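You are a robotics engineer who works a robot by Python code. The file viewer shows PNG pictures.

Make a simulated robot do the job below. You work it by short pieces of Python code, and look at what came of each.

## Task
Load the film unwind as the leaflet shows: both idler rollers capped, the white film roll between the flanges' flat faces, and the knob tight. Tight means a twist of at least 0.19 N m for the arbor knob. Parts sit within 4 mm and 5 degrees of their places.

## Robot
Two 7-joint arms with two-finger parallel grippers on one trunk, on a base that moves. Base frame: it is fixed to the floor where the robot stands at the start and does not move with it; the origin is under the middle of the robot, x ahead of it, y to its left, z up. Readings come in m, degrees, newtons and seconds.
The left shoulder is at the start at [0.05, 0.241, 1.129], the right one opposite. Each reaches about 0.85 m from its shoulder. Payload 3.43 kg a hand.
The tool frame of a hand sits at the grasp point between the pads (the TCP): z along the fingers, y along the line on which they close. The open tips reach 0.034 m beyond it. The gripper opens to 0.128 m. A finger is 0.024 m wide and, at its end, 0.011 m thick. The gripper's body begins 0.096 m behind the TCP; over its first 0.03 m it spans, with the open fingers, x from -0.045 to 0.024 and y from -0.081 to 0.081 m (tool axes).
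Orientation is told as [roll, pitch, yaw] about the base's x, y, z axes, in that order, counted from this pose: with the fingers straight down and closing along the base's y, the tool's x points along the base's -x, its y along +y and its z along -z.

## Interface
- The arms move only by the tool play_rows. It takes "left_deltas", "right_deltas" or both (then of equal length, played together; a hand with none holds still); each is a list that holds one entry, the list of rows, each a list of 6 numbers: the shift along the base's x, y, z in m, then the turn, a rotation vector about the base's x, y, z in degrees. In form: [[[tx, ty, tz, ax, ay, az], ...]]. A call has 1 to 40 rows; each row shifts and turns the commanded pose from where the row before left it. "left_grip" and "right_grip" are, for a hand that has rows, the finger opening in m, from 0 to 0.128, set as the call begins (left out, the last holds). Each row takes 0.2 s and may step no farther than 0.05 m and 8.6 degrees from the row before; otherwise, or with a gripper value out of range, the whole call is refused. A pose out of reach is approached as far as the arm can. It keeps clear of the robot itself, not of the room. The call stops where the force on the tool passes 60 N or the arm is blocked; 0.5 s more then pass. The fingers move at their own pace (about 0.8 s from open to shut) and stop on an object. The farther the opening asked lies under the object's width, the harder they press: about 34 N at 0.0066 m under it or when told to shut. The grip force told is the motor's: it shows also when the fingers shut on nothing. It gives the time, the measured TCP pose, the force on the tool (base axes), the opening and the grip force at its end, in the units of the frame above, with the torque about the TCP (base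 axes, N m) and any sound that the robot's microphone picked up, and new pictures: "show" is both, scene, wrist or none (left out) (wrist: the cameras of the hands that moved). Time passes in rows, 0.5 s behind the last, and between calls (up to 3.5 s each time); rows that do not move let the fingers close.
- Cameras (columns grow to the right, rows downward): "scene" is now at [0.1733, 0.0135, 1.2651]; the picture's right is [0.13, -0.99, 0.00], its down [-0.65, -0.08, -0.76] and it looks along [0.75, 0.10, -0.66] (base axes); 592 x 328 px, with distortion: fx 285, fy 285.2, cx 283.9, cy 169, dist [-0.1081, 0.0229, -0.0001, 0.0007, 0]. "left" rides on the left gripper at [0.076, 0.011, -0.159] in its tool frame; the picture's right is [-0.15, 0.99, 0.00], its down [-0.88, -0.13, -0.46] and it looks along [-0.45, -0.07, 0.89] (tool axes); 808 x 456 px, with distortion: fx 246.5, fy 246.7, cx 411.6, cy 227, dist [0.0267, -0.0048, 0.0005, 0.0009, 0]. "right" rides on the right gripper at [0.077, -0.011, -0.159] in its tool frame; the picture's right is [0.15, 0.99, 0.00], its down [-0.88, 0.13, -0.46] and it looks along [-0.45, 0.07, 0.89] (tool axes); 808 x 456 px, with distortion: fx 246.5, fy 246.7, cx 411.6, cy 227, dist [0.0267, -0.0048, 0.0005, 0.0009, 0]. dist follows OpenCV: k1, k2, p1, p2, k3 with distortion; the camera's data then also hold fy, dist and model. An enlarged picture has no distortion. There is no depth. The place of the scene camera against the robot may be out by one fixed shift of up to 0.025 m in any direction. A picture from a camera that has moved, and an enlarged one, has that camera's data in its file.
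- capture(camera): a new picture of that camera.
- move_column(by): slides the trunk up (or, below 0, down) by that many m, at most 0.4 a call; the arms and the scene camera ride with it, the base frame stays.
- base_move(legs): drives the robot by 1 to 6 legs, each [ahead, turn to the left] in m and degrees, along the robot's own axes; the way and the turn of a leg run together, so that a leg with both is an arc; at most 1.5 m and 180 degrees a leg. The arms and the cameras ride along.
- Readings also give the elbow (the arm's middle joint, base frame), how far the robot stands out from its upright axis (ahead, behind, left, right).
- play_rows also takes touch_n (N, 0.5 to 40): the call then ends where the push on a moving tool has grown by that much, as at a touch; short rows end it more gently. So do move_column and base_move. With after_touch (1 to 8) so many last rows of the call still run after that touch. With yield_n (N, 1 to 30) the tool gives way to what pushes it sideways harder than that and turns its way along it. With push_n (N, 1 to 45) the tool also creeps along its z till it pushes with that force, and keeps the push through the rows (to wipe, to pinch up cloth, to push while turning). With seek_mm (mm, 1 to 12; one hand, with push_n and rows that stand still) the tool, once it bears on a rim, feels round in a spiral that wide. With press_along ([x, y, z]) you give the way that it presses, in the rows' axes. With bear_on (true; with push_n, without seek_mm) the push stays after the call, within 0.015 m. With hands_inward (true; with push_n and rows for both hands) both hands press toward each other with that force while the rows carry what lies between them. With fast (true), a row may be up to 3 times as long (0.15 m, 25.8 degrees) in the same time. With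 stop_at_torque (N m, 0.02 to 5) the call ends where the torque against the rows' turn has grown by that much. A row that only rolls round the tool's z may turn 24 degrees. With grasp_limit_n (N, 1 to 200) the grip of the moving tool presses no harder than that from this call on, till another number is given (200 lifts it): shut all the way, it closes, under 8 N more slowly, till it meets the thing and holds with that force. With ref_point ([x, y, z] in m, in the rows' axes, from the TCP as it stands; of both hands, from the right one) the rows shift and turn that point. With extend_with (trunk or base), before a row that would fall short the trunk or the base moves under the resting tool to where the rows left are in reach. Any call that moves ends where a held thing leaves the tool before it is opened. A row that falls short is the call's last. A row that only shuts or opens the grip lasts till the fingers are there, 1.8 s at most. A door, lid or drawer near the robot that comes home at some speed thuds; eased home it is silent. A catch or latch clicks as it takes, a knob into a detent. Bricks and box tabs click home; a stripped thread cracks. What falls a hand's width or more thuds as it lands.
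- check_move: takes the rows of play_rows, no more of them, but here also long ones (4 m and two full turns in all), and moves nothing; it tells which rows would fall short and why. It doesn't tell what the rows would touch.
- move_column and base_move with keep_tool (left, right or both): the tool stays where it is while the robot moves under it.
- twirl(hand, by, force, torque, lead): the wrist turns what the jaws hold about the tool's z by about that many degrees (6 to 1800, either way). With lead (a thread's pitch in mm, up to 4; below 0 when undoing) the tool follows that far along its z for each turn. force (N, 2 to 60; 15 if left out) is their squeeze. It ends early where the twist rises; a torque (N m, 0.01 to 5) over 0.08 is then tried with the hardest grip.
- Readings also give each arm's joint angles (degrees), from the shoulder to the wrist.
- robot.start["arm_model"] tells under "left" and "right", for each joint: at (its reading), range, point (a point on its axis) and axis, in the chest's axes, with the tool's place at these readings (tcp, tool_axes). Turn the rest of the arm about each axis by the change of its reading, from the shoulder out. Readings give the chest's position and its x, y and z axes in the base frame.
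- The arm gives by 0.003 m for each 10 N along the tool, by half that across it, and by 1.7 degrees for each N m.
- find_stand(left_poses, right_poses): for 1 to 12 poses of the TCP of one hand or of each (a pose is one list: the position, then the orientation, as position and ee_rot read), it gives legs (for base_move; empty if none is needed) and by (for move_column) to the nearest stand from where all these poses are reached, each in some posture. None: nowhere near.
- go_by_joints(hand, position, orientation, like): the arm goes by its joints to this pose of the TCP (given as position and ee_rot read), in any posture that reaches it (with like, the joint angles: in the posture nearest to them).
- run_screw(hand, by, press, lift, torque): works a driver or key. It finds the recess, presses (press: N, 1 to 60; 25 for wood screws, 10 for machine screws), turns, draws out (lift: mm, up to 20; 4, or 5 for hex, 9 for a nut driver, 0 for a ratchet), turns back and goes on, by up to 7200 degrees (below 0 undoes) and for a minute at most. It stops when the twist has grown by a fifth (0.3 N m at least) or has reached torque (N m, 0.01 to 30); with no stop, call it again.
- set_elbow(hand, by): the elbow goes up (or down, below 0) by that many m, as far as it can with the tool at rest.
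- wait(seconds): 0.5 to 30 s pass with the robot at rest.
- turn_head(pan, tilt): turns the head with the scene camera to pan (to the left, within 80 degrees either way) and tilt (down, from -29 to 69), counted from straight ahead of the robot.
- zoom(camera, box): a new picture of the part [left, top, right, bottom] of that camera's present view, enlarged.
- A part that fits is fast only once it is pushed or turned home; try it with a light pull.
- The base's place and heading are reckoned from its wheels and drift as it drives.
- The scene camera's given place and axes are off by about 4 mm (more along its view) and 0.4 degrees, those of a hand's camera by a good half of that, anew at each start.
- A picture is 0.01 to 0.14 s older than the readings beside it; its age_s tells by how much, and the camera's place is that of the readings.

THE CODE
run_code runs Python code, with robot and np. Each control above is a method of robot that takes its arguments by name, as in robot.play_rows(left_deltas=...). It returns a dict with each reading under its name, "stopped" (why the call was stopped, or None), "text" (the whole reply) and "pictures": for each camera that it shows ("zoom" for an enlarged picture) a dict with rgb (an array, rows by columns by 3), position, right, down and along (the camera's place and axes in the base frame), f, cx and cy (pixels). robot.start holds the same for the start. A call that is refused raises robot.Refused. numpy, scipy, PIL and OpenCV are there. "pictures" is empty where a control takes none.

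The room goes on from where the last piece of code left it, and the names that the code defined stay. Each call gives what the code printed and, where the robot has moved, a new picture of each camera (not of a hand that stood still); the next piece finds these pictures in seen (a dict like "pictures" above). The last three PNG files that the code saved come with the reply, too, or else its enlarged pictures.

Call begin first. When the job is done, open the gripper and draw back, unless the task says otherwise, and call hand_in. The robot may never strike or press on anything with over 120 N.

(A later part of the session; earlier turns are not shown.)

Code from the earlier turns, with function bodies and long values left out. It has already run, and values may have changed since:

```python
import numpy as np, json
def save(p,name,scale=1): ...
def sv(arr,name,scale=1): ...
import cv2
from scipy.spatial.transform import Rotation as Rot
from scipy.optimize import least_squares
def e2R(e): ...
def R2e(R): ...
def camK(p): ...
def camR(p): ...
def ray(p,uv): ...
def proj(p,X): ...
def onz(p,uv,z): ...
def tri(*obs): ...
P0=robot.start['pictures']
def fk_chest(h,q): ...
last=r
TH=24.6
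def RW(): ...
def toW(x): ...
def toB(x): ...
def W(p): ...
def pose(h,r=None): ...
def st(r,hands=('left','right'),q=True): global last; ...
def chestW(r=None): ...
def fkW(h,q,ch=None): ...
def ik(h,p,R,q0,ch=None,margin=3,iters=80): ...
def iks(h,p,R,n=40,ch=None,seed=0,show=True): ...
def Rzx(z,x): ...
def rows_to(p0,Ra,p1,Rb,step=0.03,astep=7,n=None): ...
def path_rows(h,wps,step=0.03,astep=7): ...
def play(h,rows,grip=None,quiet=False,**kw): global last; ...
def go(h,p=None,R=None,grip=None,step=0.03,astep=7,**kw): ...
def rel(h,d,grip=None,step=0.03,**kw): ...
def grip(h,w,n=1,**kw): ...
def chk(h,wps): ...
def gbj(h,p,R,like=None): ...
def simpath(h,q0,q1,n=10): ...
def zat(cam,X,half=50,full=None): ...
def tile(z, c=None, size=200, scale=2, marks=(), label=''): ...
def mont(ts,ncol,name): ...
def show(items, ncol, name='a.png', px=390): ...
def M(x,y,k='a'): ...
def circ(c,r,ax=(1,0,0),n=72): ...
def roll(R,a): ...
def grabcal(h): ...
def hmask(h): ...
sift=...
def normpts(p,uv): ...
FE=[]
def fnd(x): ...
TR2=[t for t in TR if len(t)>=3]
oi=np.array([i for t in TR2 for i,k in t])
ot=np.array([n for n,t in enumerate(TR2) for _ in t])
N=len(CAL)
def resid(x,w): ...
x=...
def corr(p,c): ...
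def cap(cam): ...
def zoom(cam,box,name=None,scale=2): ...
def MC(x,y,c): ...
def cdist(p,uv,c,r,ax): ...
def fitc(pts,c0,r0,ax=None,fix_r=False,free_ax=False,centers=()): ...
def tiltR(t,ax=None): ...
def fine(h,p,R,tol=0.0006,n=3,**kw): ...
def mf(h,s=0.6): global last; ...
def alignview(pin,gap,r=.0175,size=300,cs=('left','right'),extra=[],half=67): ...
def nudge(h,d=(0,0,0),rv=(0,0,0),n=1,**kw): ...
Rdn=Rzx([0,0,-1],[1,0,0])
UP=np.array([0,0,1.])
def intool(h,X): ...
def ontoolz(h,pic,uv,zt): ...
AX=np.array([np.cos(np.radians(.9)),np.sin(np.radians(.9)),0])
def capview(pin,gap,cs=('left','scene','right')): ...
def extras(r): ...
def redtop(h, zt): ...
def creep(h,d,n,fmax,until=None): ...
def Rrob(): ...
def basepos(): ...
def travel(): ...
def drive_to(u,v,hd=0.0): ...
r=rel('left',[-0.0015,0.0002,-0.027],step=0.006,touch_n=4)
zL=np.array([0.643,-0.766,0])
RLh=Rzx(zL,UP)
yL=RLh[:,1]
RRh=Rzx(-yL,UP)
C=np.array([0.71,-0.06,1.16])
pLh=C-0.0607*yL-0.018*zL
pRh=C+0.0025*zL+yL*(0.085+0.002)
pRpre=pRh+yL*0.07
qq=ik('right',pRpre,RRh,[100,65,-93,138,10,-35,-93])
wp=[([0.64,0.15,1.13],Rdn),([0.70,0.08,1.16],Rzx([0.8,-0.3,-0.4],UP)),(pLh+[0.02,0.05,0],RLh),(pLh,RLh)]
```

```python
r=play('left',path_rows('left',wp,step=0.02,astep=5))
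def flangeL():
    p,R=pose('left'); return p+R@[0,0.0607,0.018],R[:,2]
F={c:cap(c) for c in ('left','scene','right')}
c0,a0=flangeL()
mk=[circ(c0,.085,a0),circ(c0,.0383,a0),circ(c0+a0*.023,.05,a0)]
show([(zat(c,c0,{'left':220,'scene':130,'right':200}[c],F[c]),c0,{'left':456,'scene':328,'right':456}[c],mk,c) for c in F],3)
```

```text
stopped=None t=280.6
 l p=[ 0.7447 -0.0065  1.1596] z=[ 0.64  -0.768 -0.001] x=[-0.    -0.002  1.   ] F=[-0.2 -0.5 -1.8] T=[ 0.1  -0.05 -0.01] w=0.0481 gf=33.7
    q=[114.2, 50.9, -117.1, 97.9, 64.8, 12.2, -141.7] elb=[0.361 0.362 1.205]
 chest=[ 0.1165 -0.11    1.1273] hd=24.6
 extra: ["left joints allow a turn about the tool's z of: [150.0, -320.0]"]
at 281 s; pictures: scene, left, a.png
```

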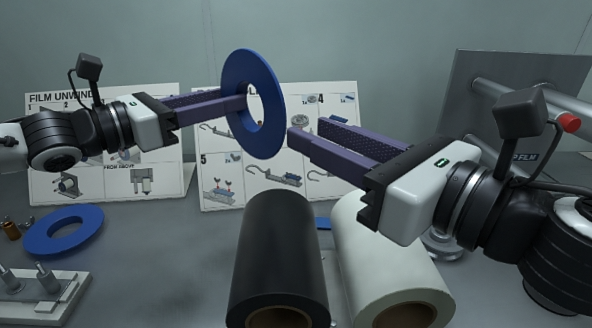

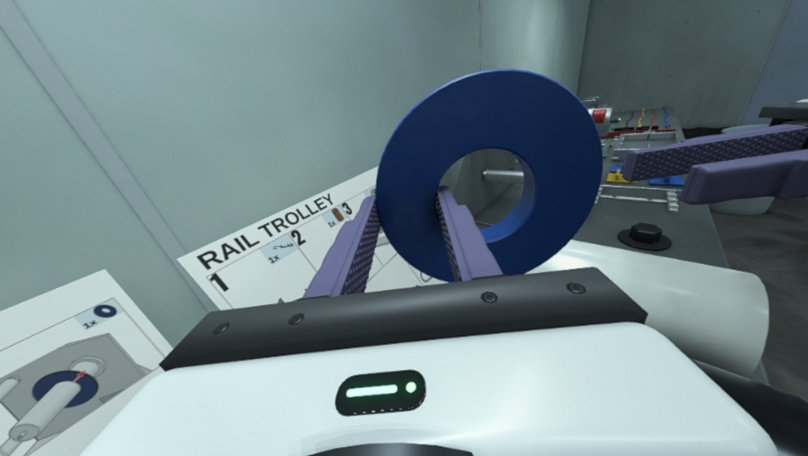

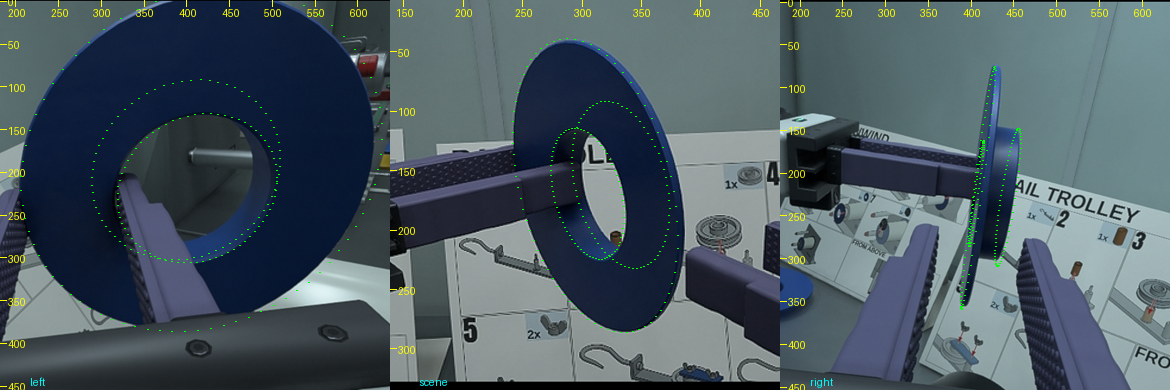

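```python
pL,RLm=pose('left')
tgt=c0+a0*0.0025+RLm[:,1]*0.089
r=go('right',tgt,Rzx(-RLm[:,1],UP),step=0.01,touch_n=4)
p,R=pose('right'); z=zat('right',p+R[:,2]*0.02,110)
ln=np.array([p+R@[0,0,t] for t in np.linspace(-0.02,0.034,28)])
show([(z,None,456,[ln,circ(c0,.085,a0)],'r')],1,px=700)
```

```text
stopped=None t=283.7
 r p=[ 0.6431 -0.1201  1.1591] z=[0.767 0.641 0.006] x=[-0.002 -0.007  1.   ] F=[-0.8 -0.2 -0.4] T=[-0.06  0.03 -0.02] w=0.0395 gf=0.1
    q=[97.1, 46.9, -91.2, 126.9, 6.1, -40.1, -89.8] elb=[ 0.39  -0.561  1.155]
 chest=[ 0.1166 -0.1099  1.1273] hd=24.6
 extra: ["right joints allow a turn about the tool's z of: [290.0, -150.0]"]
at 284 s; pictures: scene, right, a.png
```

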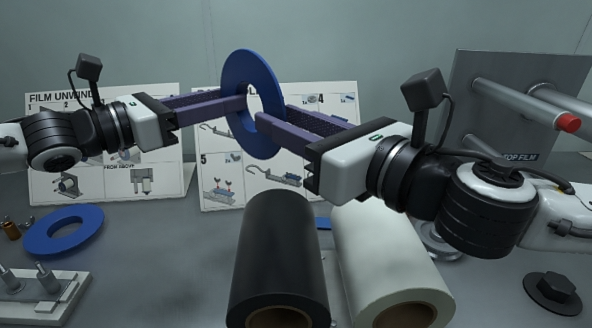

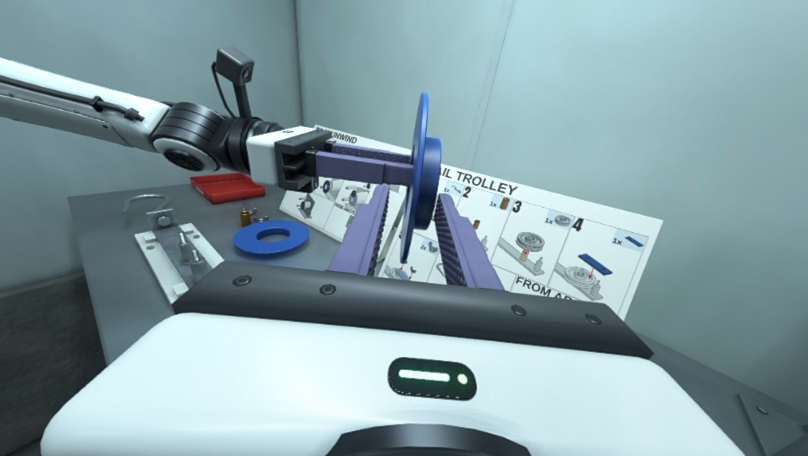

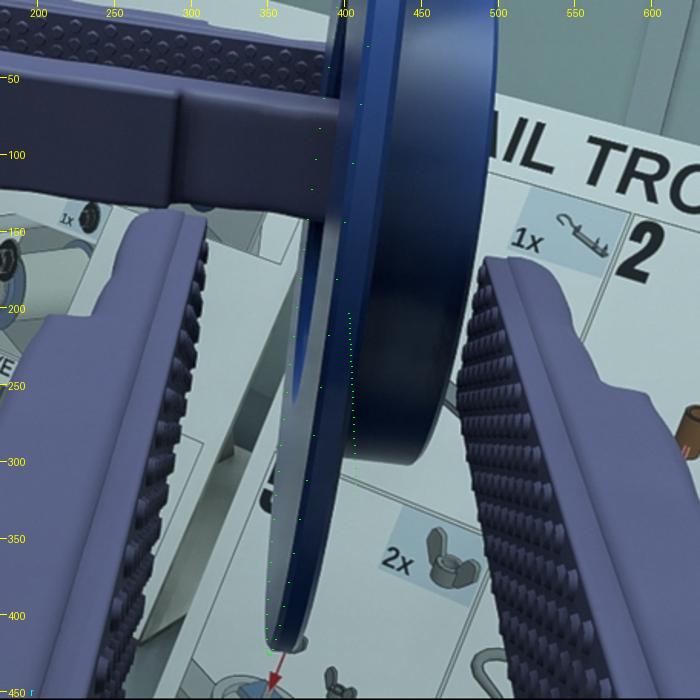

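```python
rel('right',-R[:,1]*0.002,quiet=True)
r=grip('right',0.0); st(r,('left',),q=False)
if r['right_gripper_width']>0.002 and r['right_grip_force']>25:
    pR_,RR_=pose('right'); c0,a0=flangeL(); cR=RR_.T@(c0-pR_); print('flange centre in right tool',cR)
    grip('left',0.066)
    rel('left',-zL*0.07,step=0.01,touch_n=5)
    print(mf('right'))
```

```text
stopped=None t=285.1
 r p=[ 0.6405 -0.1189  1.1603] z=[0.771 0.637 0.004] x=[-0.002 -0.005  1.   ] F=[-0.1 -2.7 -0.8] T=[-0.02 -0.02 -0.1 ] w=0.0048 gf=34.7
    q=[97.1, 46.6, -91.2, 127.2, 6.1, -40.8, -89.8] elb=[ 0.392 -0.562  1.152]
 chest=[ 0.1165 -0.11    1.1273] hd=24.6
 extra: ['left_mean force: [-0.61, 0.73, -2.03]', 'right_mean force: [0.64, -0.89, -0.09]', "right joints allow a turn about the tool's z of: [290.0, -150.0]"]
stopped=None t=285.1
 l p=[ 0.7445 -0.006   1.1596] z=[ 0.636 -0.772 -0.002] x=[ 0.001 -0.001  1.   ] F=[ 0.2  2.1 -2.7] T=[ 0.12  0.01 -0.23] w=0.0481 gf=33.8
 chest=[ 0.1165 -0.11    1.1273] hd=24.6
 extra: ['left_mean force: [-0.61, 0.73, -2.03]', 'right_mean force: [0.64, -0.89, -0.09]', "right joints allow a turn about the tool's z of: [290.0, -150.0]"]
flange centre in right tool [-0.0012 -0.0028  0.0913]
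stopped=None t=286.0
 l p=[ 0.7455 -0.0059  1.1598] z=[ 0.643 -0.766 -0.002] x=[ 0.001 -0.001  1.   ] F=[ 0.2  0.4 -0.3] T=[-0.04 -0.   -0.01] w=0.0663 gf=0.1
    q=[114.2, 50.9, -117.0, 97.9, 64.9, 12.1, -141.6] elb=[0.362 0.361 1.206]
 chest=[ 0.1165 -0.11    1.1273] hd=24.6
 extra: ['left_mean force: [-0.59, 0.93, -0.63]', 'right_mean force: [0.54, -0.57, -0.17]', "left joints allow a turn about the tool's z of: [150.0, -320.0]"]
stopped=None t=289.3
 l p=[0.7006 0.048  1.1603] z=[ 0.643 -0.766 -0.002] x=[ 0.001 -0.001  1.   ] F=[ 1.1 -0.1  1.1] T=[0.02 0.05 0.  ] w=0.0663 gf=0.0
    q=[124.9, 61.9, -127.7, 106.9, 54.7, 15.2, -132.3] elb=[0.306 0.398 1.212]
 chest=[ 0.1166 -0.11    1.1273] hd=24.6
 extra: ["left joints allow a turn about the tool's z of: [140.0, -320.0]"]
[-0.0341 -0.0504 -0.07  ]
at 290 s; pictures: scene, right, left
```

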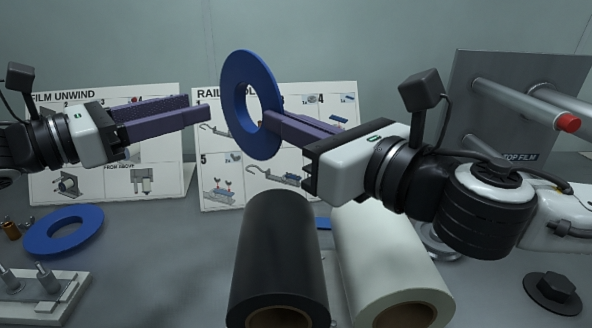

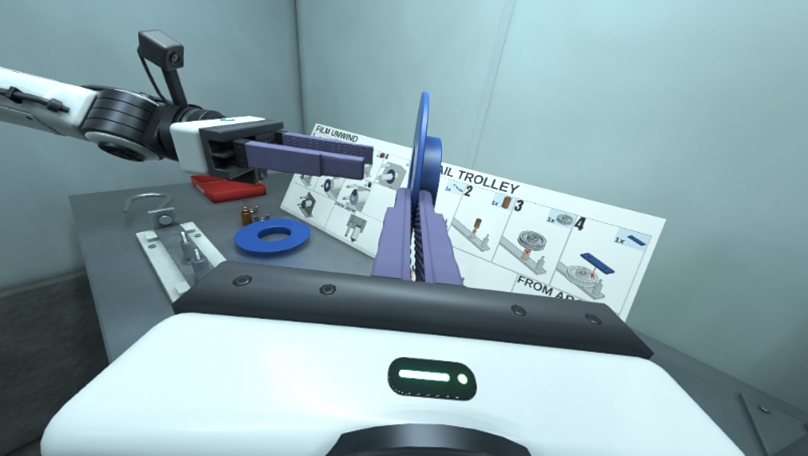

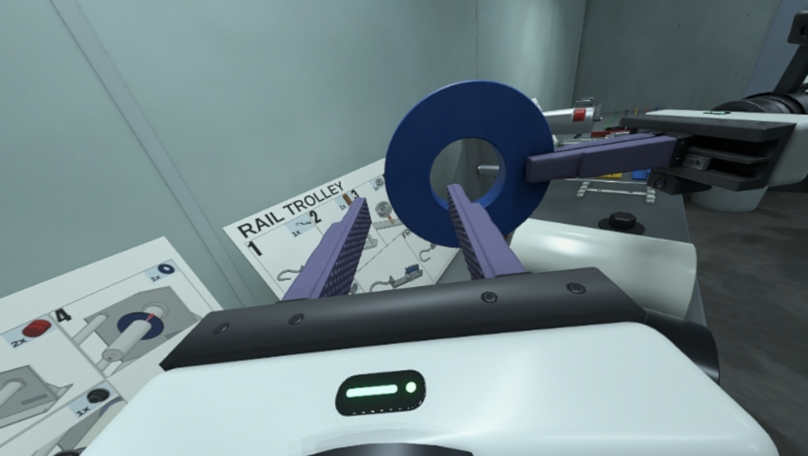

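```python
b=basepos()
go('left',b+[0.50,0.26,1.19],Rzx([1,-0.4,-0.4],UP),grip=0.128,quiet=True)
RV=Rzx(np.cross(UP,AX),UP)   # right hand pointing left (+v), hub toward +u
r=go('right',b+[0.44,-0.14,1.16],RV,step=0.02,astep=5); print(last['stands out'])
r=drive_to(0.01,-0.62)
```

```text
stopped=None t=294.7
 r p=[ 0.5561 -0.2538  1.1589] z=[-0.019  1.     0.001] x=[ 0.005 -0.001  1.   ] F=[ 0.1  0.9 -0.5] T=[-0.2  -0.02 -0.02] w=0.0048 gf=33.6
    q=[102.9, 68.3, -100.8, 100.6, 4.8, 59.3, -89.4] elb=[ 0.292 -0.631  1.156]
 chest=[ 0.1152 -0.1089  1.1285] hd=24.6
 extra: ["right joints allow a turn about the tool's z of: [280.0, -90.0]"]
[0.559, 0.28, 0.611, 0.585]
[[0, 78.42553029566757], [-0.5186074890387591, 0], [0, -78.42553029566757]]
stopped=None t=304.6
 l p=[ 0.5134 -0.3714  1.1899] z=[ 0.866 -0.363 -0.344] x=[ 0.318 -0.129  0.939] F=[ 0.3 -0.3 -0.6] T=[ 0.01  0.02 -0.05] w=0.1279 gf=0.1
    q=[156.5, 81.0, -129.1, 129.4, 77.1, -43.6, -141.3] elb=[ 0.106 -0.082  1.185]
 r p=[ 0.4483 -0.7741  1.1586] z=[-0.007  1.    -0.004] x=[0.004 0.004 1.   ] F=[-1.3  0.9  0.1] T=[-0.2   0.02 -0.01] w=0.0048 gf=34.0
    q=[103.2, 68.2, -101.4, 100.6, 4.7, 59.5, -89.6] elb=[ 0.185 -1.149  1.157]
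 chest=[ 0.0097 -0.6221  1.1318] hd=23.7
[ 0.0128 -0.6229  0.    ]
at 305 s; pictures: scene, right, left
```

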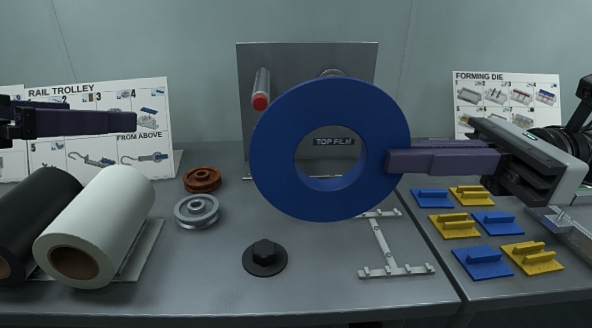

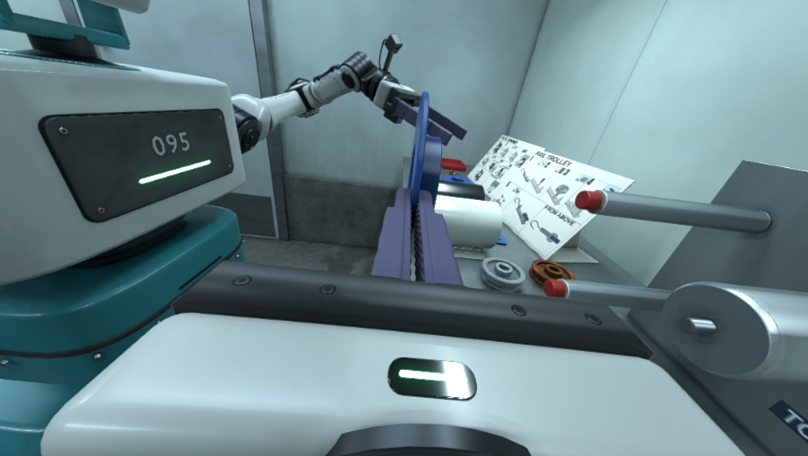

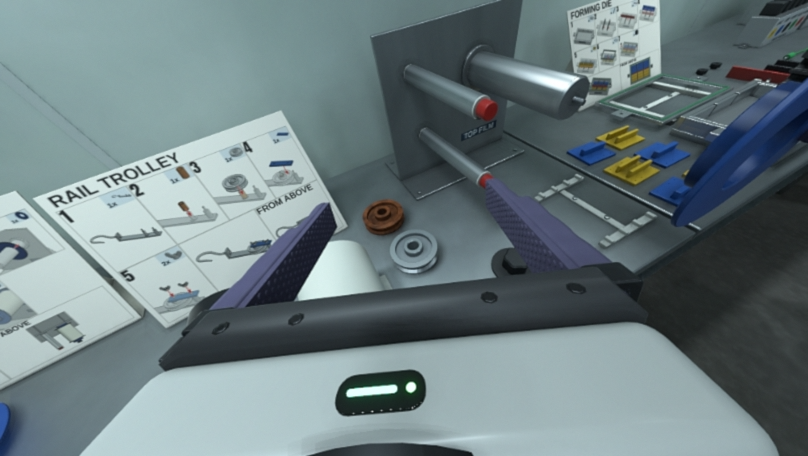

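```python
MAPX=x[18+6*N:].reshape(-1,3).copy()
e1=np.linalg.norm(resid(x,np.ones(len(oi)))[:2*len(oi)].reshape(-1,2),axis=1)*.4
good=np.array([np.median(e1[ot==n])<0.5 for n in range(len(TR2))])
MD=np.array([FE[i][1][k] for n,t in enumerate(TR2) if good[n] for i,k in t]); MI=np.array([n for n,t in enumerate(TR2) if good[n] for i,k in t])
print(good.sum())
OFF=np.zeros(3)
def ptW(p): return toW(p)+OFF
def ptB(p): return toB(np.asarray(p,float)-OFF)
def W(p):
    if p.get('W'): return p
    q=dict(p)
    for k in ('right','down','along'): q[k]=toW(p[k])
    q['position']=ptW(p['position']); q['W']=True; return q
def pose(h,r=None):
    r=r or last
    return ptW(r[h+'_position']), RW().T@e2R(r[h+'_ee_rot'])
def chestW(r=None):
    r=r or last
    return ptW(r['chest position']), RW().T@np.array(r['chest axes']).T
def basepos():
    b=last['robot x, y, heading']; return ptW([b[0],b[1],0])
def gbj(h,p,R,like=None):
    import warnings
    with warnings.catch_warnings():
        warnings.simplefilter('ignore'); e=R2e(RW()@R)
    a=dict(hand=h,position=list(map(float,ptB(p))),orientation=list(map(float,e)))
    if like is not None: a['like']=list(map(float,like))
    return st(robot.go_by_joints(**a),(h,))
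def st(r,hands=('left','right'),q=True):
    global last
    last=r
    s='stopped=%s t=%s'%(r['stopped'],r.get('clock'))
    for h in hands:
        p,R=pose(h,r)
        s+='\n %s p=%s z=%s x=%s F=%s T=%s w=%s gf=%s'%(h[0],p,R[:,2].round(3),R[:,0].round(3),toW(r[h+'_wrist_force']).round(1),toW(r[h+'_ft_torque']).round(2),r[h+'_gripper_width'],r[h+'_grip_force'])
        if q: s+='\n    q=%s elb=%s'%(r[h+'_joint angles'],ptW(r[h+'_elbow']).round(3))
    s+='\n chest=%s hd=%.1f'%(ptW(r['chest position']),r['robot x, y, heading'][2]-TH)
    print(s)
    known=('clock','left_position','right_position','left_ee','right_ee','left_wrist_f','right_wrist_f','left_ft','right_ft','left_grip','right_grip','left_joint','right_joint','left_elbow','right_elbow','trunk travel','robot x','stands out','chest ','head pan','stopped')
    ex=[l for l in r['text'].split('\n') if not l.startswith(known)]
    if ex: print(' extra:',ex)
    return r
def localize(cs=('left','scene','right'),apply=True,gate=40):
    global TH,OFF
    data=[]
    for c in cs:
        p=cap(c); g=cv2.cvtColor(p['rgb'].astype('uint8'),cv2.COLOR_RGB2GRAY)
        kp,de=sift.detectAndCompute(g,None if c=='scene' else hmask(c))
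        uv=np.array([k.pt for k in kp]); de=np.sqrt(de/de.sum(1,keepdims=True)); n=normpts(p,uv)
        cc=(MAPX[MI]-p['position'])@camR(p); pn_=cc[:,:2]/np.maximum(cc[:,2:],1e-3)
        D=np.sqrt(np.maximum(0,2-2*de@MD.T)); D[np.linalg.norm(n[:,None]-pn_[None],axis=2)*250>gate]=9
        a=D.argmin(1); ok=D.min(1)<0.33
        data.append((p,n[ok],MAPX[MI[a[ok]]]))
    b=basepos()
    def f(y,data=data):
        Q=Rot.from_euler('z',y[2]).as_matrix(); out=[]
        for p,n,X in data:
            o=Q@(p['position']-b)+b+[y[0],y[1],0]; cc=(X-o)@(Q@camR(p)); out.append(((cc[:,:2]/cc[:,2:]-n)*250).ravel())
        return np.concatenate(out)
    y=np.zeros(3)
    for fs in (10,3,1,0.5): y=least_squares(f,y,loss='cauchy',f_scale=fs,x_scale=.01).x
    e=np.linalg.norm(f(y).reshape(-1,2),axis=1)
    print('matches',[len(d[1]) for d in data],'inl',(e<1).sum(),'med',np.median(e).round(2),'drift',y[:2].round(4),np.degrees(y[2]).round(2))
    if apply and (e<1).sum()>20:
        Q=Rot.from_euler('z',y[2]).as_matrix(); OFF=Q@(OFF-b)+b+[y[0],y[1],0]; TH-=np.degrees(y[2])
    print('base',basepos(),'hd',round(last['robot x, y, heading'][2]-TH,2))
localize(); localize(gate=6)
```

```text
614
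matches [279, 73, 14] inl 261 med 0.57 drift [-0.003   0.0053] -0.82
base [ 0.0098 -0.6175  0.    ] hd -1.72
matches [270, 76, 17] inl 266 med 0.51 drift [ 0.0001 -0.0001] 0.0
base [ 0.0098 -0.6176  0.    ] hd -1.71
at 305 s; pictures: none, as the robot has not moved
```

```python
print(tri((P0['left'],(297,57)),(P0['right'],(476,52))), tri((P0['left'],(386,44)),(P0['right'],(562,68))))
cR=np.array([-0.001,-0.0025,0.091])
RV=Rzx(np.cross(UP,AX),UP)
ARB=np.array([0.7024,-0.7899,1.099])
def fpose(s): return ARB+AX*s-RV@cR      # flat face s beyond the arbor's end
def posel(p,R):
    import warnings
    with warnings.catch_warnings():
        warnings.simplefilter('ignore'); return list(map(float,np.r_[ptB(p),R2e(RW()@R)]))
Rp=tiltR(40)
t=robot.find_stand(right_poses=[posel(fpose(-0.06),RV),posel(fpose(0.05),RV),posel(ARB+AX*0.245-Rp[:,2]*0.034,Rp)]); print(t['text'])
for bu,bv,hd,bz in [(0.15,-0.62,0,1.13),(0.15,-0.70,0,1.13),(0.13,-0.65,15,1.13),(0.12,-0.70,15,1.13),(0.12,-0.75,15,1.16)]:
    ch=(np.array([bu,bv,bz]),Rot.from_euler('z',hd,degrees=True).as_matrix())
    s=-0.08;q=last['right_joint angles']
    while s<0.3:
        q2=ik('right',fpose(s),RV,q,ch)
        if q2 is None or q2[3]<25: break
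        q=q2; s+=0.01
    print(bu,bv,hd,'max s',round(s,2),np.round(q), ik('right',ARB+AX*0.245-Rp[:,2]*0.034,Rp,[100,10,-85,60,40,-60,-110],ch))
```

```text
(array([ 0.1848, -0.1313,  0.4652]), [0.0027, 0.0027]) (array([0.1859, 0.1202, 0.445 ]), [0.001, 0.001])
legs: [[0.0, -45.0], [0.2121, 0.0], [0.0, 75.0]]
by: 0.0
0.15 -0.62 0 max s 0.04 [  90.   40. -102.   31.    9.  100.  -96.] [ 101.6968   18.6068  -83.0035   53.1205   63.5817  -63.9071 -142.3557]
0.15 -0.7 0 max s 0.07 [  90.   33. -101.   32.    9.   92.  -96.] [ 102.1638    6.6766  -83.2315   44.802    61.2492  -64.9169 -138.461 ]
0.13 -0.65 15 max s 0.09 [  91.   52. -106.   27.   12.  101.  -96.] [ 102.3751   39.2468  -83.8309   68.781    59.0857  -70.1542 -134.1408]
0.12 -0.7 15 max s 0.1 [  91.   47. -104.   27.   12.   96.  -96.] [ 102.1822   30.5637  -84.0344   61.2569   57.7685  -70.099  -132.7396]
0.12 -0.75 15 max s 0.11 [  87.   43. -104.   29.   13.   90.  -99.] [  99.5416   24.1011  -85.2896   58.2149   54.7303  -68.8582 -127.7768]
at 305 s; pictures: scene
```

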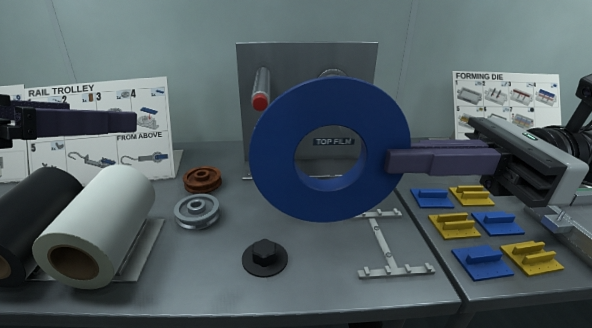

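```python
b=basepos()
go('left',b+[0.45,0.30,1.30],Rzx([1,-0.5,-0.5],UP),quiet=True)
r=drive_to(0.12,-0.68,15)
localize()
```

```text
[[0, -27.819696059759984], [0.12662835323226976, 0], [0, 44.53444664337161]]
stopped=None t=311.3
 l p=[ 0.4606 -0.2631  1.2984] z=[ 0.9   -0.147 -0.41 ] x=[ 0.404 -0.068  0.912] F=[-0.4  0.8  0.4] T=[ 0.   -0.01 -0.02] w=0.1279 gf=0.1
    q=[153.4, 81.8, -100.8, 114.3, 105.5, -68.6, -163.5] elb=[ 0.053 -0.133  1.184]
 r p=[ 0.5811 -0.7032  1.1593] z=[-0.287  0.958 -0.004] x=[0.002 0.005 1.   ] F=[-0.7 -0.6 -1.3] T=[-0.2  -0.06  0.02] w=0.0048 gf=34.1
    q=[103.1, 68.2, -101.2, 100.6, 4.5, 59.4, -89.4] elb=[ 0.429 -1.139  1.159]
 chest=[ 0.1188 -0.681   1.1311] hd=15.5
[ 0.1188 -0.679   0.    ]
matches [212, 82, 8] inl 214 med 0.64 drift [0.0004 0.0005] 0.08
base [ 0.1192 -0.6785  0.    ] hd 15.57
at 311 s; pictures: scene, right, left
```

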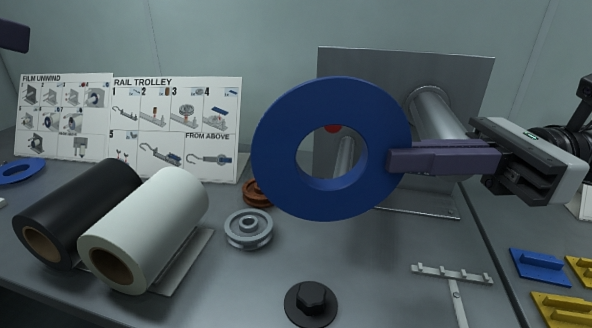

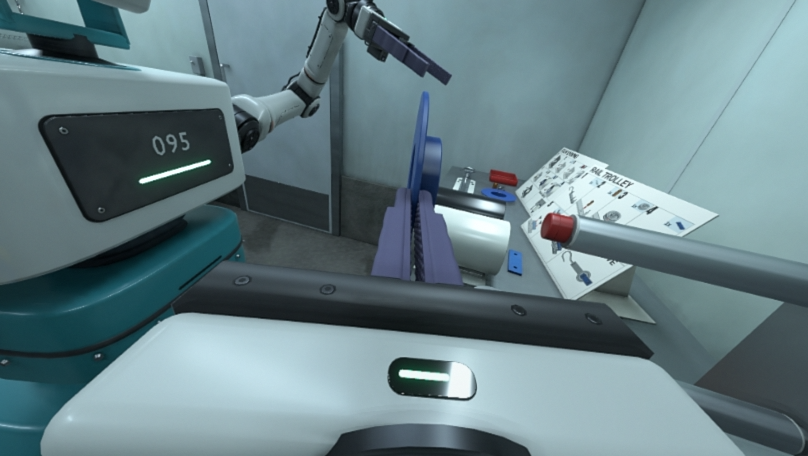

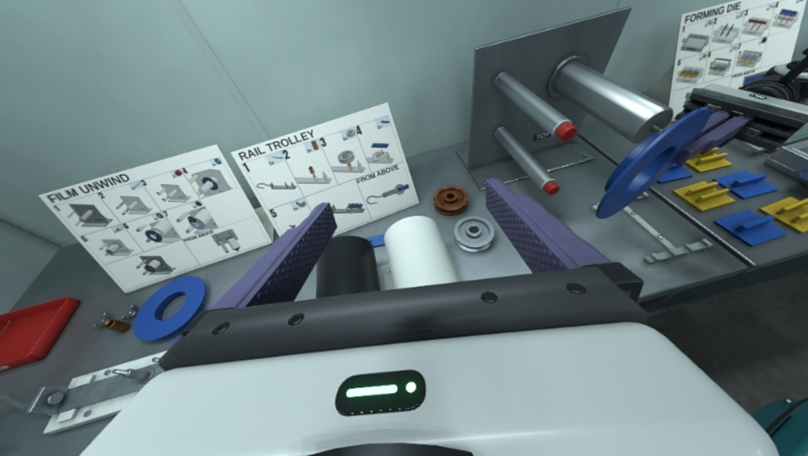

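```python
r=play('right',path_rows('right',[(fpose(-0.13),RV),(fpose(-0.045),RV)],step=0.02,astep=4))
r=go('left',[0.53,-0.57,1.10],Rzx([0.65,-0.75,0.0],UP))
robot.turn_head(pan=-25,tilt=25)
def flview(s,cs=('left','scene','right'),hub=+1):
    c0=ARB+AX*s; its=[]
    mk=[circ(c0,.085),circ(c0,.0383),circ(c0+AX*.023*hub,.05),circ(ARB,.0335),circ(ARB-AX*.02,.0045)]
    for c in cs: its.append((zat(c,c0,{'left':130,'scene':100,'right':230}[c]),c0,{'left':456,'scene':328,'right':456}[c],mk,c))
    show(its,len(cs),px=600)
flview(-0.045)
```

```text
stopped=None t=314.9
 r p=[ 0.6584 -0.8823  1.1008] z=[-0.017  1.    -0.005] x=[0.002 0.005 1.   ] F=[-0.6  0.4 -1.5] T=[-0.19  0.01  0.  ] w=0.0048 gf=33.3
    q=[93.7, 82.6, -99.5, 82.5, 2.4, 75.7, -95.8] elb=[ 0.37  -1.176  1.13 ]
 chest=[ 0.1191 -0.6805  1.1311] hd=15.6
 extra: ["right joints allow a turn about the tool's z of: [270.0, -70.0]"]
stopped=None t=318.0
 l p=[ 0.5319 -0.5705  1.0985] z=[ 0.656 -0.755  0.002] x=[-0.001  0.001  1.   ] F=[ 0.1 -0.  -0.8] T=[-0.    0.01 -0.02] w=0.1279 gf=0.3
    q=[73.6, 57.6, -79.5, 133.1, 9.5, -10.4, -108.4] elb=[ 0.204 -0.147  1.083]
 chest=[ 0.1191 -0.6805  1.1311] hd=15.6
 extra: ["left joints allow a turn about the tool's z of: [160.0, -360.0]"]
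at 319 s; pictures: scene, right, left, a.png
```

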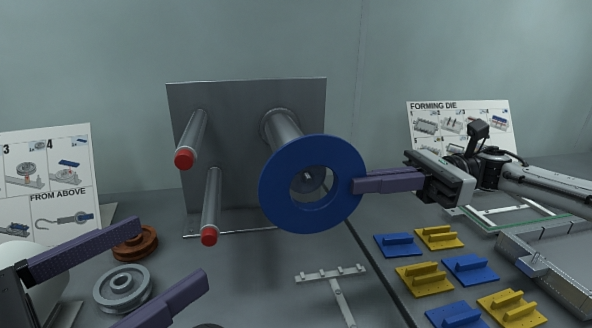

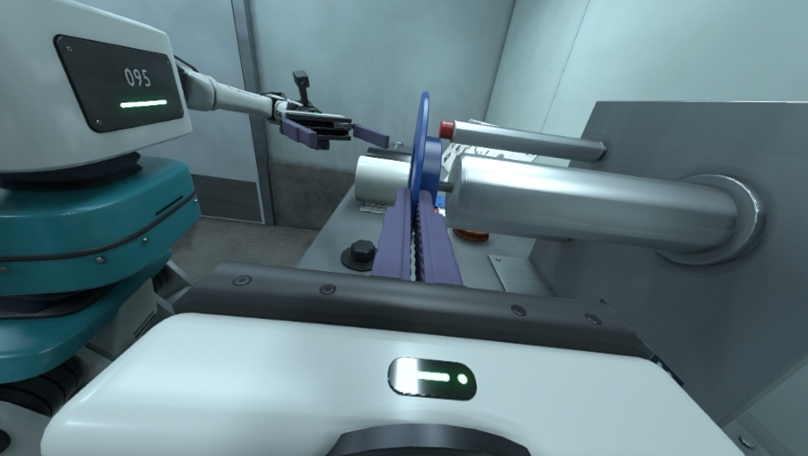

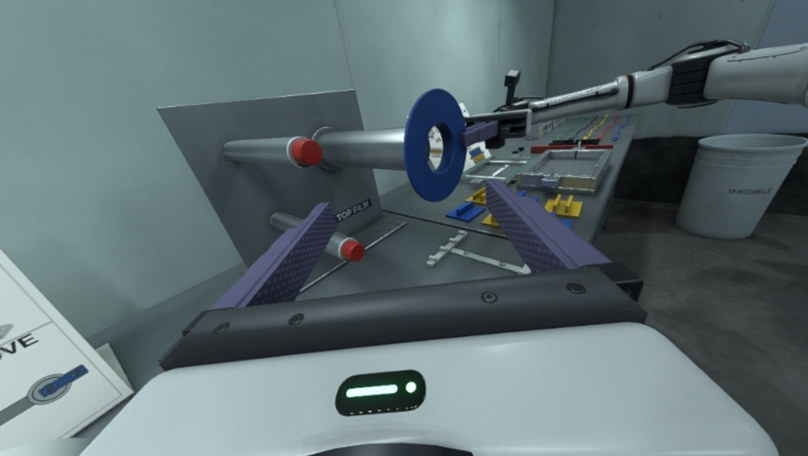

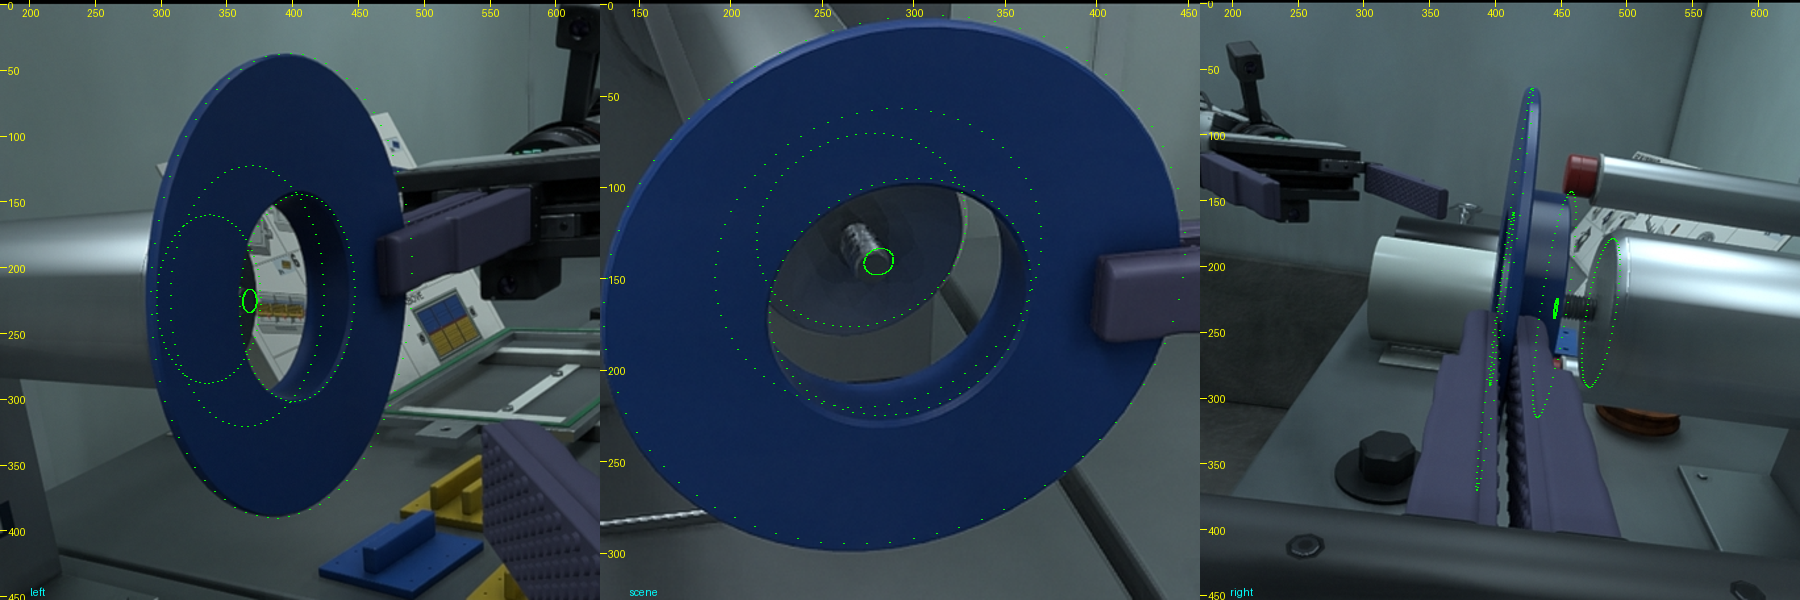

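```python
for d,stp in [(0.018,0.004),(0.016,0.002),(0.02,0.003),(0.03,0.004),(0.03,0.004)]:
    r=rel('right',AX*d,step=stp,touch_n=4,quiet=True)
    print(pose('right')[0],mf('right').round(2),toW(last['right_ft_torque']).round(2),extras(r))
    if r['stopped']: break
```

```text
[ 0.6793 -0.8811  1.1001] [-0.18 -0.12 -1.52] [-0.15  0.01  0.02] []
[ 0.695  -0.8816  1.1   ] [-0.52  0.42 -0.76] [-0.03 -0.04  0.04] []
[ 0.7152 -0.8785  1.0991] [-0.28  0.22 -1.41] [-0.09  0.02  0.02] []
[ 0.7455 -0.8807  1.0996] [ 0.17  0.15 -2.02] [-0.19 -0.02  0.  ] []
[ 0.7768 -0.879   1.0987] [-0.82 -2.2  -0.69] [-0.03 -0.09 -0.02] []
at 332 s; pictures: scene, right, left
```

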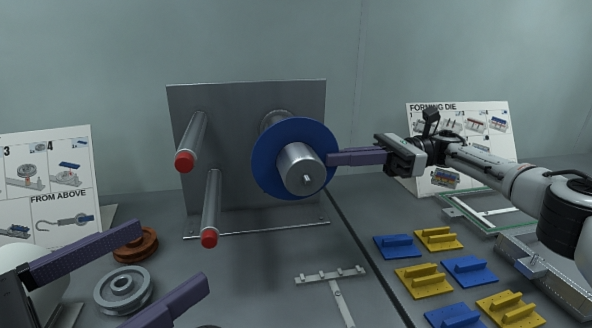

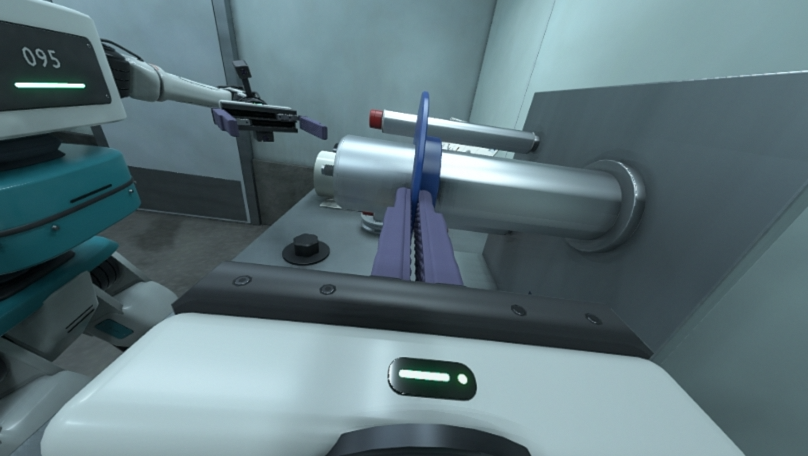

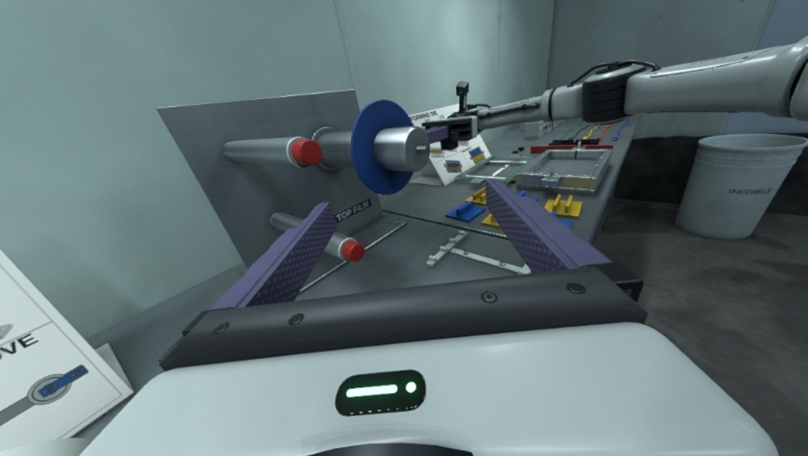

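```python
grip('right',0.025,quiet=True)
r=rel('right',RV[:,2]*-0.06,step=0.01,touch_n=4,quiet=True)
Rp=tiltR(48)
def ppose(s,dz=0): return ARB+AX*s-Rp@[0.012,0,0.034]+[0,0,dz]
wp=[([0.66,-0.96,1.12],RV),([0.62,-0.90,1.20],Rzx([0.6,0.6,-0.4],UP)),(ppose(0.0,0.07),Rp),(ppose(0.03),Rp)]
chk('right',wp+[(ppose(0.25),Rp)])
go('left',[0.51,-0.52,1.12],Rzx([0.75,-0.65,0.0],UP),quiet=True)
r=play('right',path_rows('right',wp[:1]),quiet=True)
r=play('right',path_rows('right',wp[1:3],step=0.02,astep=6),grip=0.115)
```

```text
every row is in reach
stopped=None t=342.0
 r p=[ 0.6683 -0.7928  1.1861] z=[ 0.669  0.009 -0.743] x=[0.743 0.01  0.669] F=[-0.8  0.8  0.7] T=[-0.01 -0.04  0.04] w=0.115 gf=0.0
    q=[111.1, 48.6, -69.4, 111.7, -105.5, 108.0, 69.6] elb=[ 0.483 -1.055  1.217]
 chest=[ 0.1182 -0.6809  1.1312] hd=15.6
 extra: ["right joints allow a turn about the tool's z of: [100.0, -240.0]"]
at 342 s; pictures: scene, right, left
```

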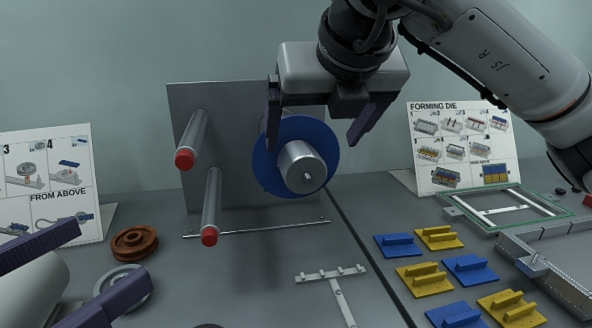

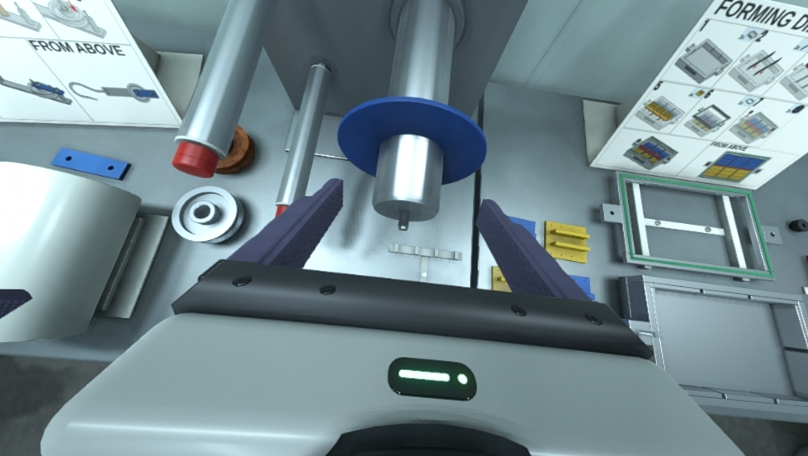

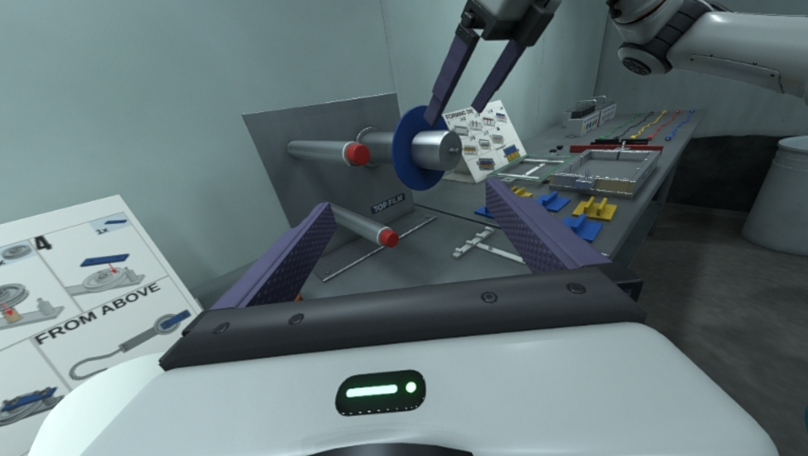

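```python
r=go('right',ppose(0.045),Rp,step=0.015,touch_n=5)
if not r['stopped']:
    chk('right',[(ppose(0.25),Rp)])
    for i in range(4):
        r=rel('right',AX*0.045,step=0.005,touch_n=6,quiet=True)
        print(pose('right')[0],mf('right').round(2),toW(last['right_ft_torque']).round(2),extras(r))
        if r['stopped']: break
```

```text
stopped=None t=345.8
 r p=[ 0.7142 -0.7872  1.1151] z=[ 0.67   0.006 -0.742] x=[0.742 0.014 0.67 ] F=[ 0.3  0.1 -0.2] T=[ 0.   -0.01  0.01] w=0.115 gf=0.1
    q=[106.2, 50.6, -78.9, 110.7, -112.7, 96.1, 69.6] elb=[ 0.488 -1.067  1.193]
 chest=[ 0.1183 -0.6804  1.1292] hd=15.6
 extra: ["right joints allow a turn about the tool's z of: [110.0, -240.0]"]
every row is in reach
[ 0.7616 -0.7865  1.1153] [-0.26  0.06 -0.26] [-0.   -0.03  0.01] []
[ 0.8064 -0.7877  1.1137] [-0.53 -0.11 -0.3 ] [0.03 0.04 0.  ] []
[ 0.8519 -0.7854  1.1158] [-0.76 -0.05 -0.02] [0.02 0.   0.02] []
[ 0.8953 -0.7852  1.1145] [-0.28 -0.24 -0.03] [0.03 0.02 0.02] []
at 357 s; pictures: scene, right, left
```

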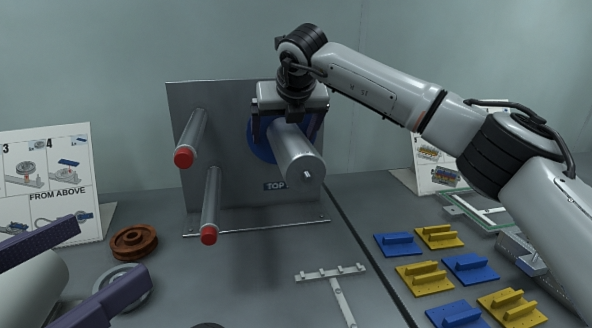

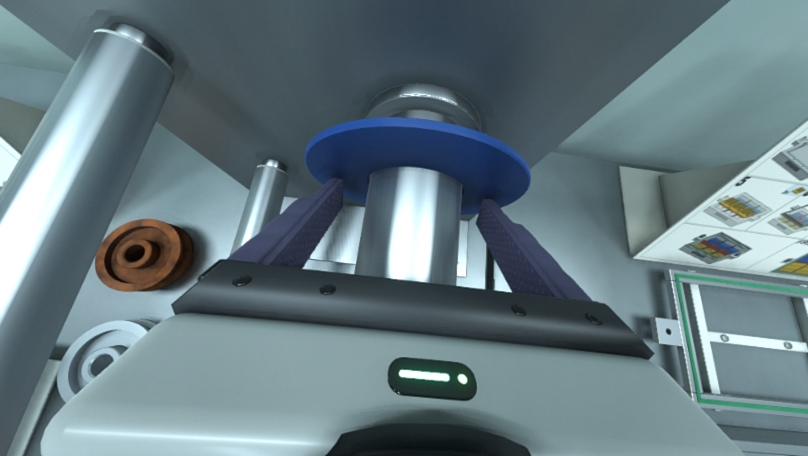

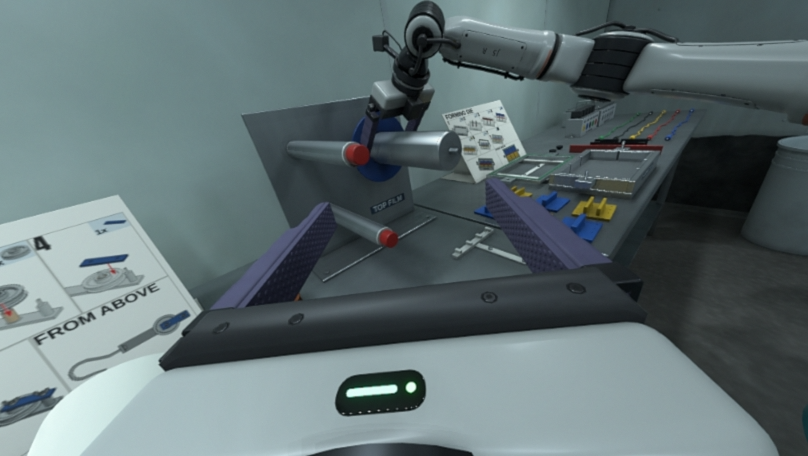

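```python
r=rel('right',AX*0.034,step=0.002,touch_n=5); print(mf('right'))
p,R=pose('right'); print('flat face at s=',(p+R@[0.012,0,0.034]-ARB)@AX)
r=rel('right',-AX*0.12,step=0.02,quiet=True)
r=rel('right',[-0.10,-0.02,0.08],step=0.02,quiet=True)
flview(0.245,cs=('left','right'))
```

```text
stopped=stopped in row 13 (right hand): the force on the tool changed by as much as was asked; the commanded pose now lies on the row's line, as far along as the tool got t=359.9
 r p=[ 0.9165 -0.7846  1.1152] z=[ 0.667  0.006 -0.745] x=[0.745 0.013 0.667] F=[-2.9  1.1  0.8] T=[0.04 0.01 0.  ] w=0.115 gf=0.0
    q=[102.4, 29.2, -80.0, 53.4, -116.8, 76.3, 38.3] elb=[ 0.532 -0.952  1.193]
 chest=[ 0.1179 -0.6804  1.1292] hd=15.6
 extra: ["right joints allow a turn about the tool's z of: [140.0, -210.0]"]
[-2.726   0.0844  0.29  ]
flat face at s= 0.2457433234672048
at 364 s; pictures: scene, right, a.png
```

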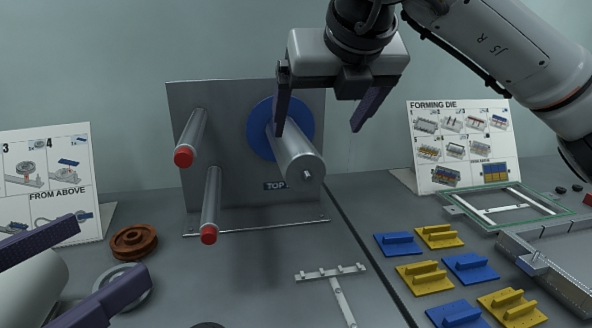

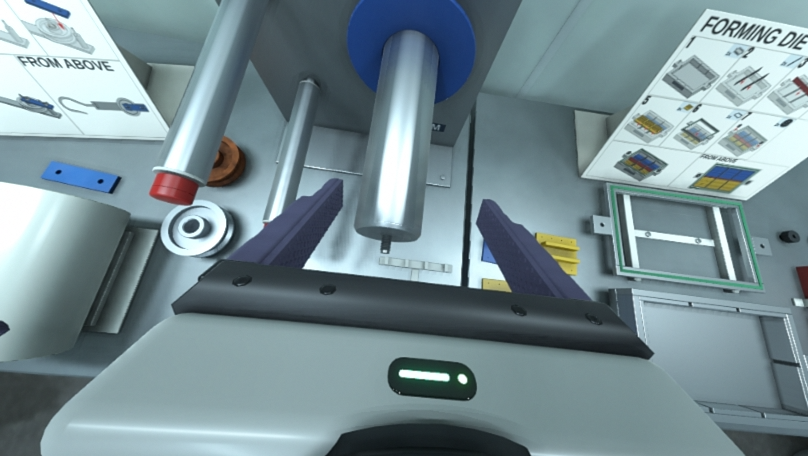

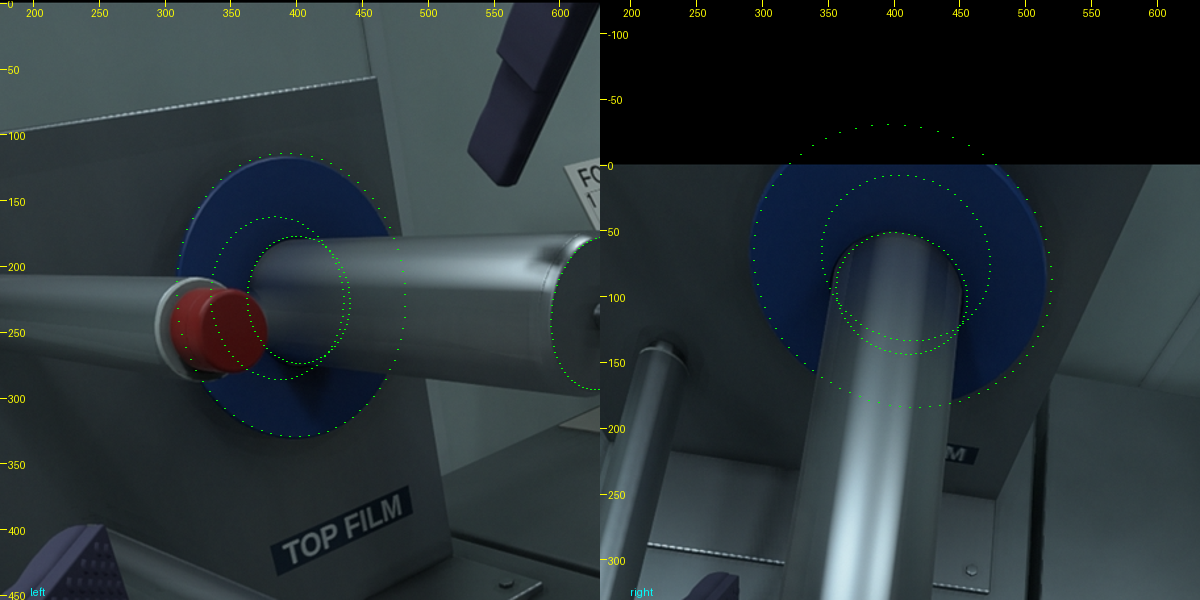

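```python
r=rel('right',[-0.08,-0.06,0.0],step=0.03,quiet=True)
robot.turn_head(pan=0,tilt=30)
r=st(robot.base_move(legs=[[-0.175,0],[0,-15.6]]))
localize()
```

```text
stopped=None t=369.1
 l p=[ 0.3697 -0.6804  1.1209] z=[ 0.546 -0.838 -0.003] x=[-0.001 -0.005  1.   ] F=[-0.6 -0.1  0.8] T=[-0.01 -0.   -0.04] w=0.1279 gf=0.0
    q=[75.8, 69.4, -76.8, 141.2, 11.8, -14.9, -105.6] elb=[ 0.129 -0.203  1.104]
 r p=[ 0.3788 -1.0433  1.1938] z=[ 0.646 -0.174 -0.743] x=[ 0.719 -0.189  0.669] F=[-0.4  0.5  0.1] T=[-0.01  0.02 -0.03] w=0.115 gf=0.0
    q=[119.3, 63.5, -69.9, 121.8, -94.9, 109.1, 66.9] elb=[ 0.13  -1.24   1.212]
 chest=[-0.0495 -0.7278  1.1297] hd=-0.2
matches [51, 123, 9] inl 143 med 0.38 drift [0.0018 0.0037] -0.12
base [-0.0516 -0.722   0.    ] hd -0.35
at 369 s; pictures: scene, right, left
```

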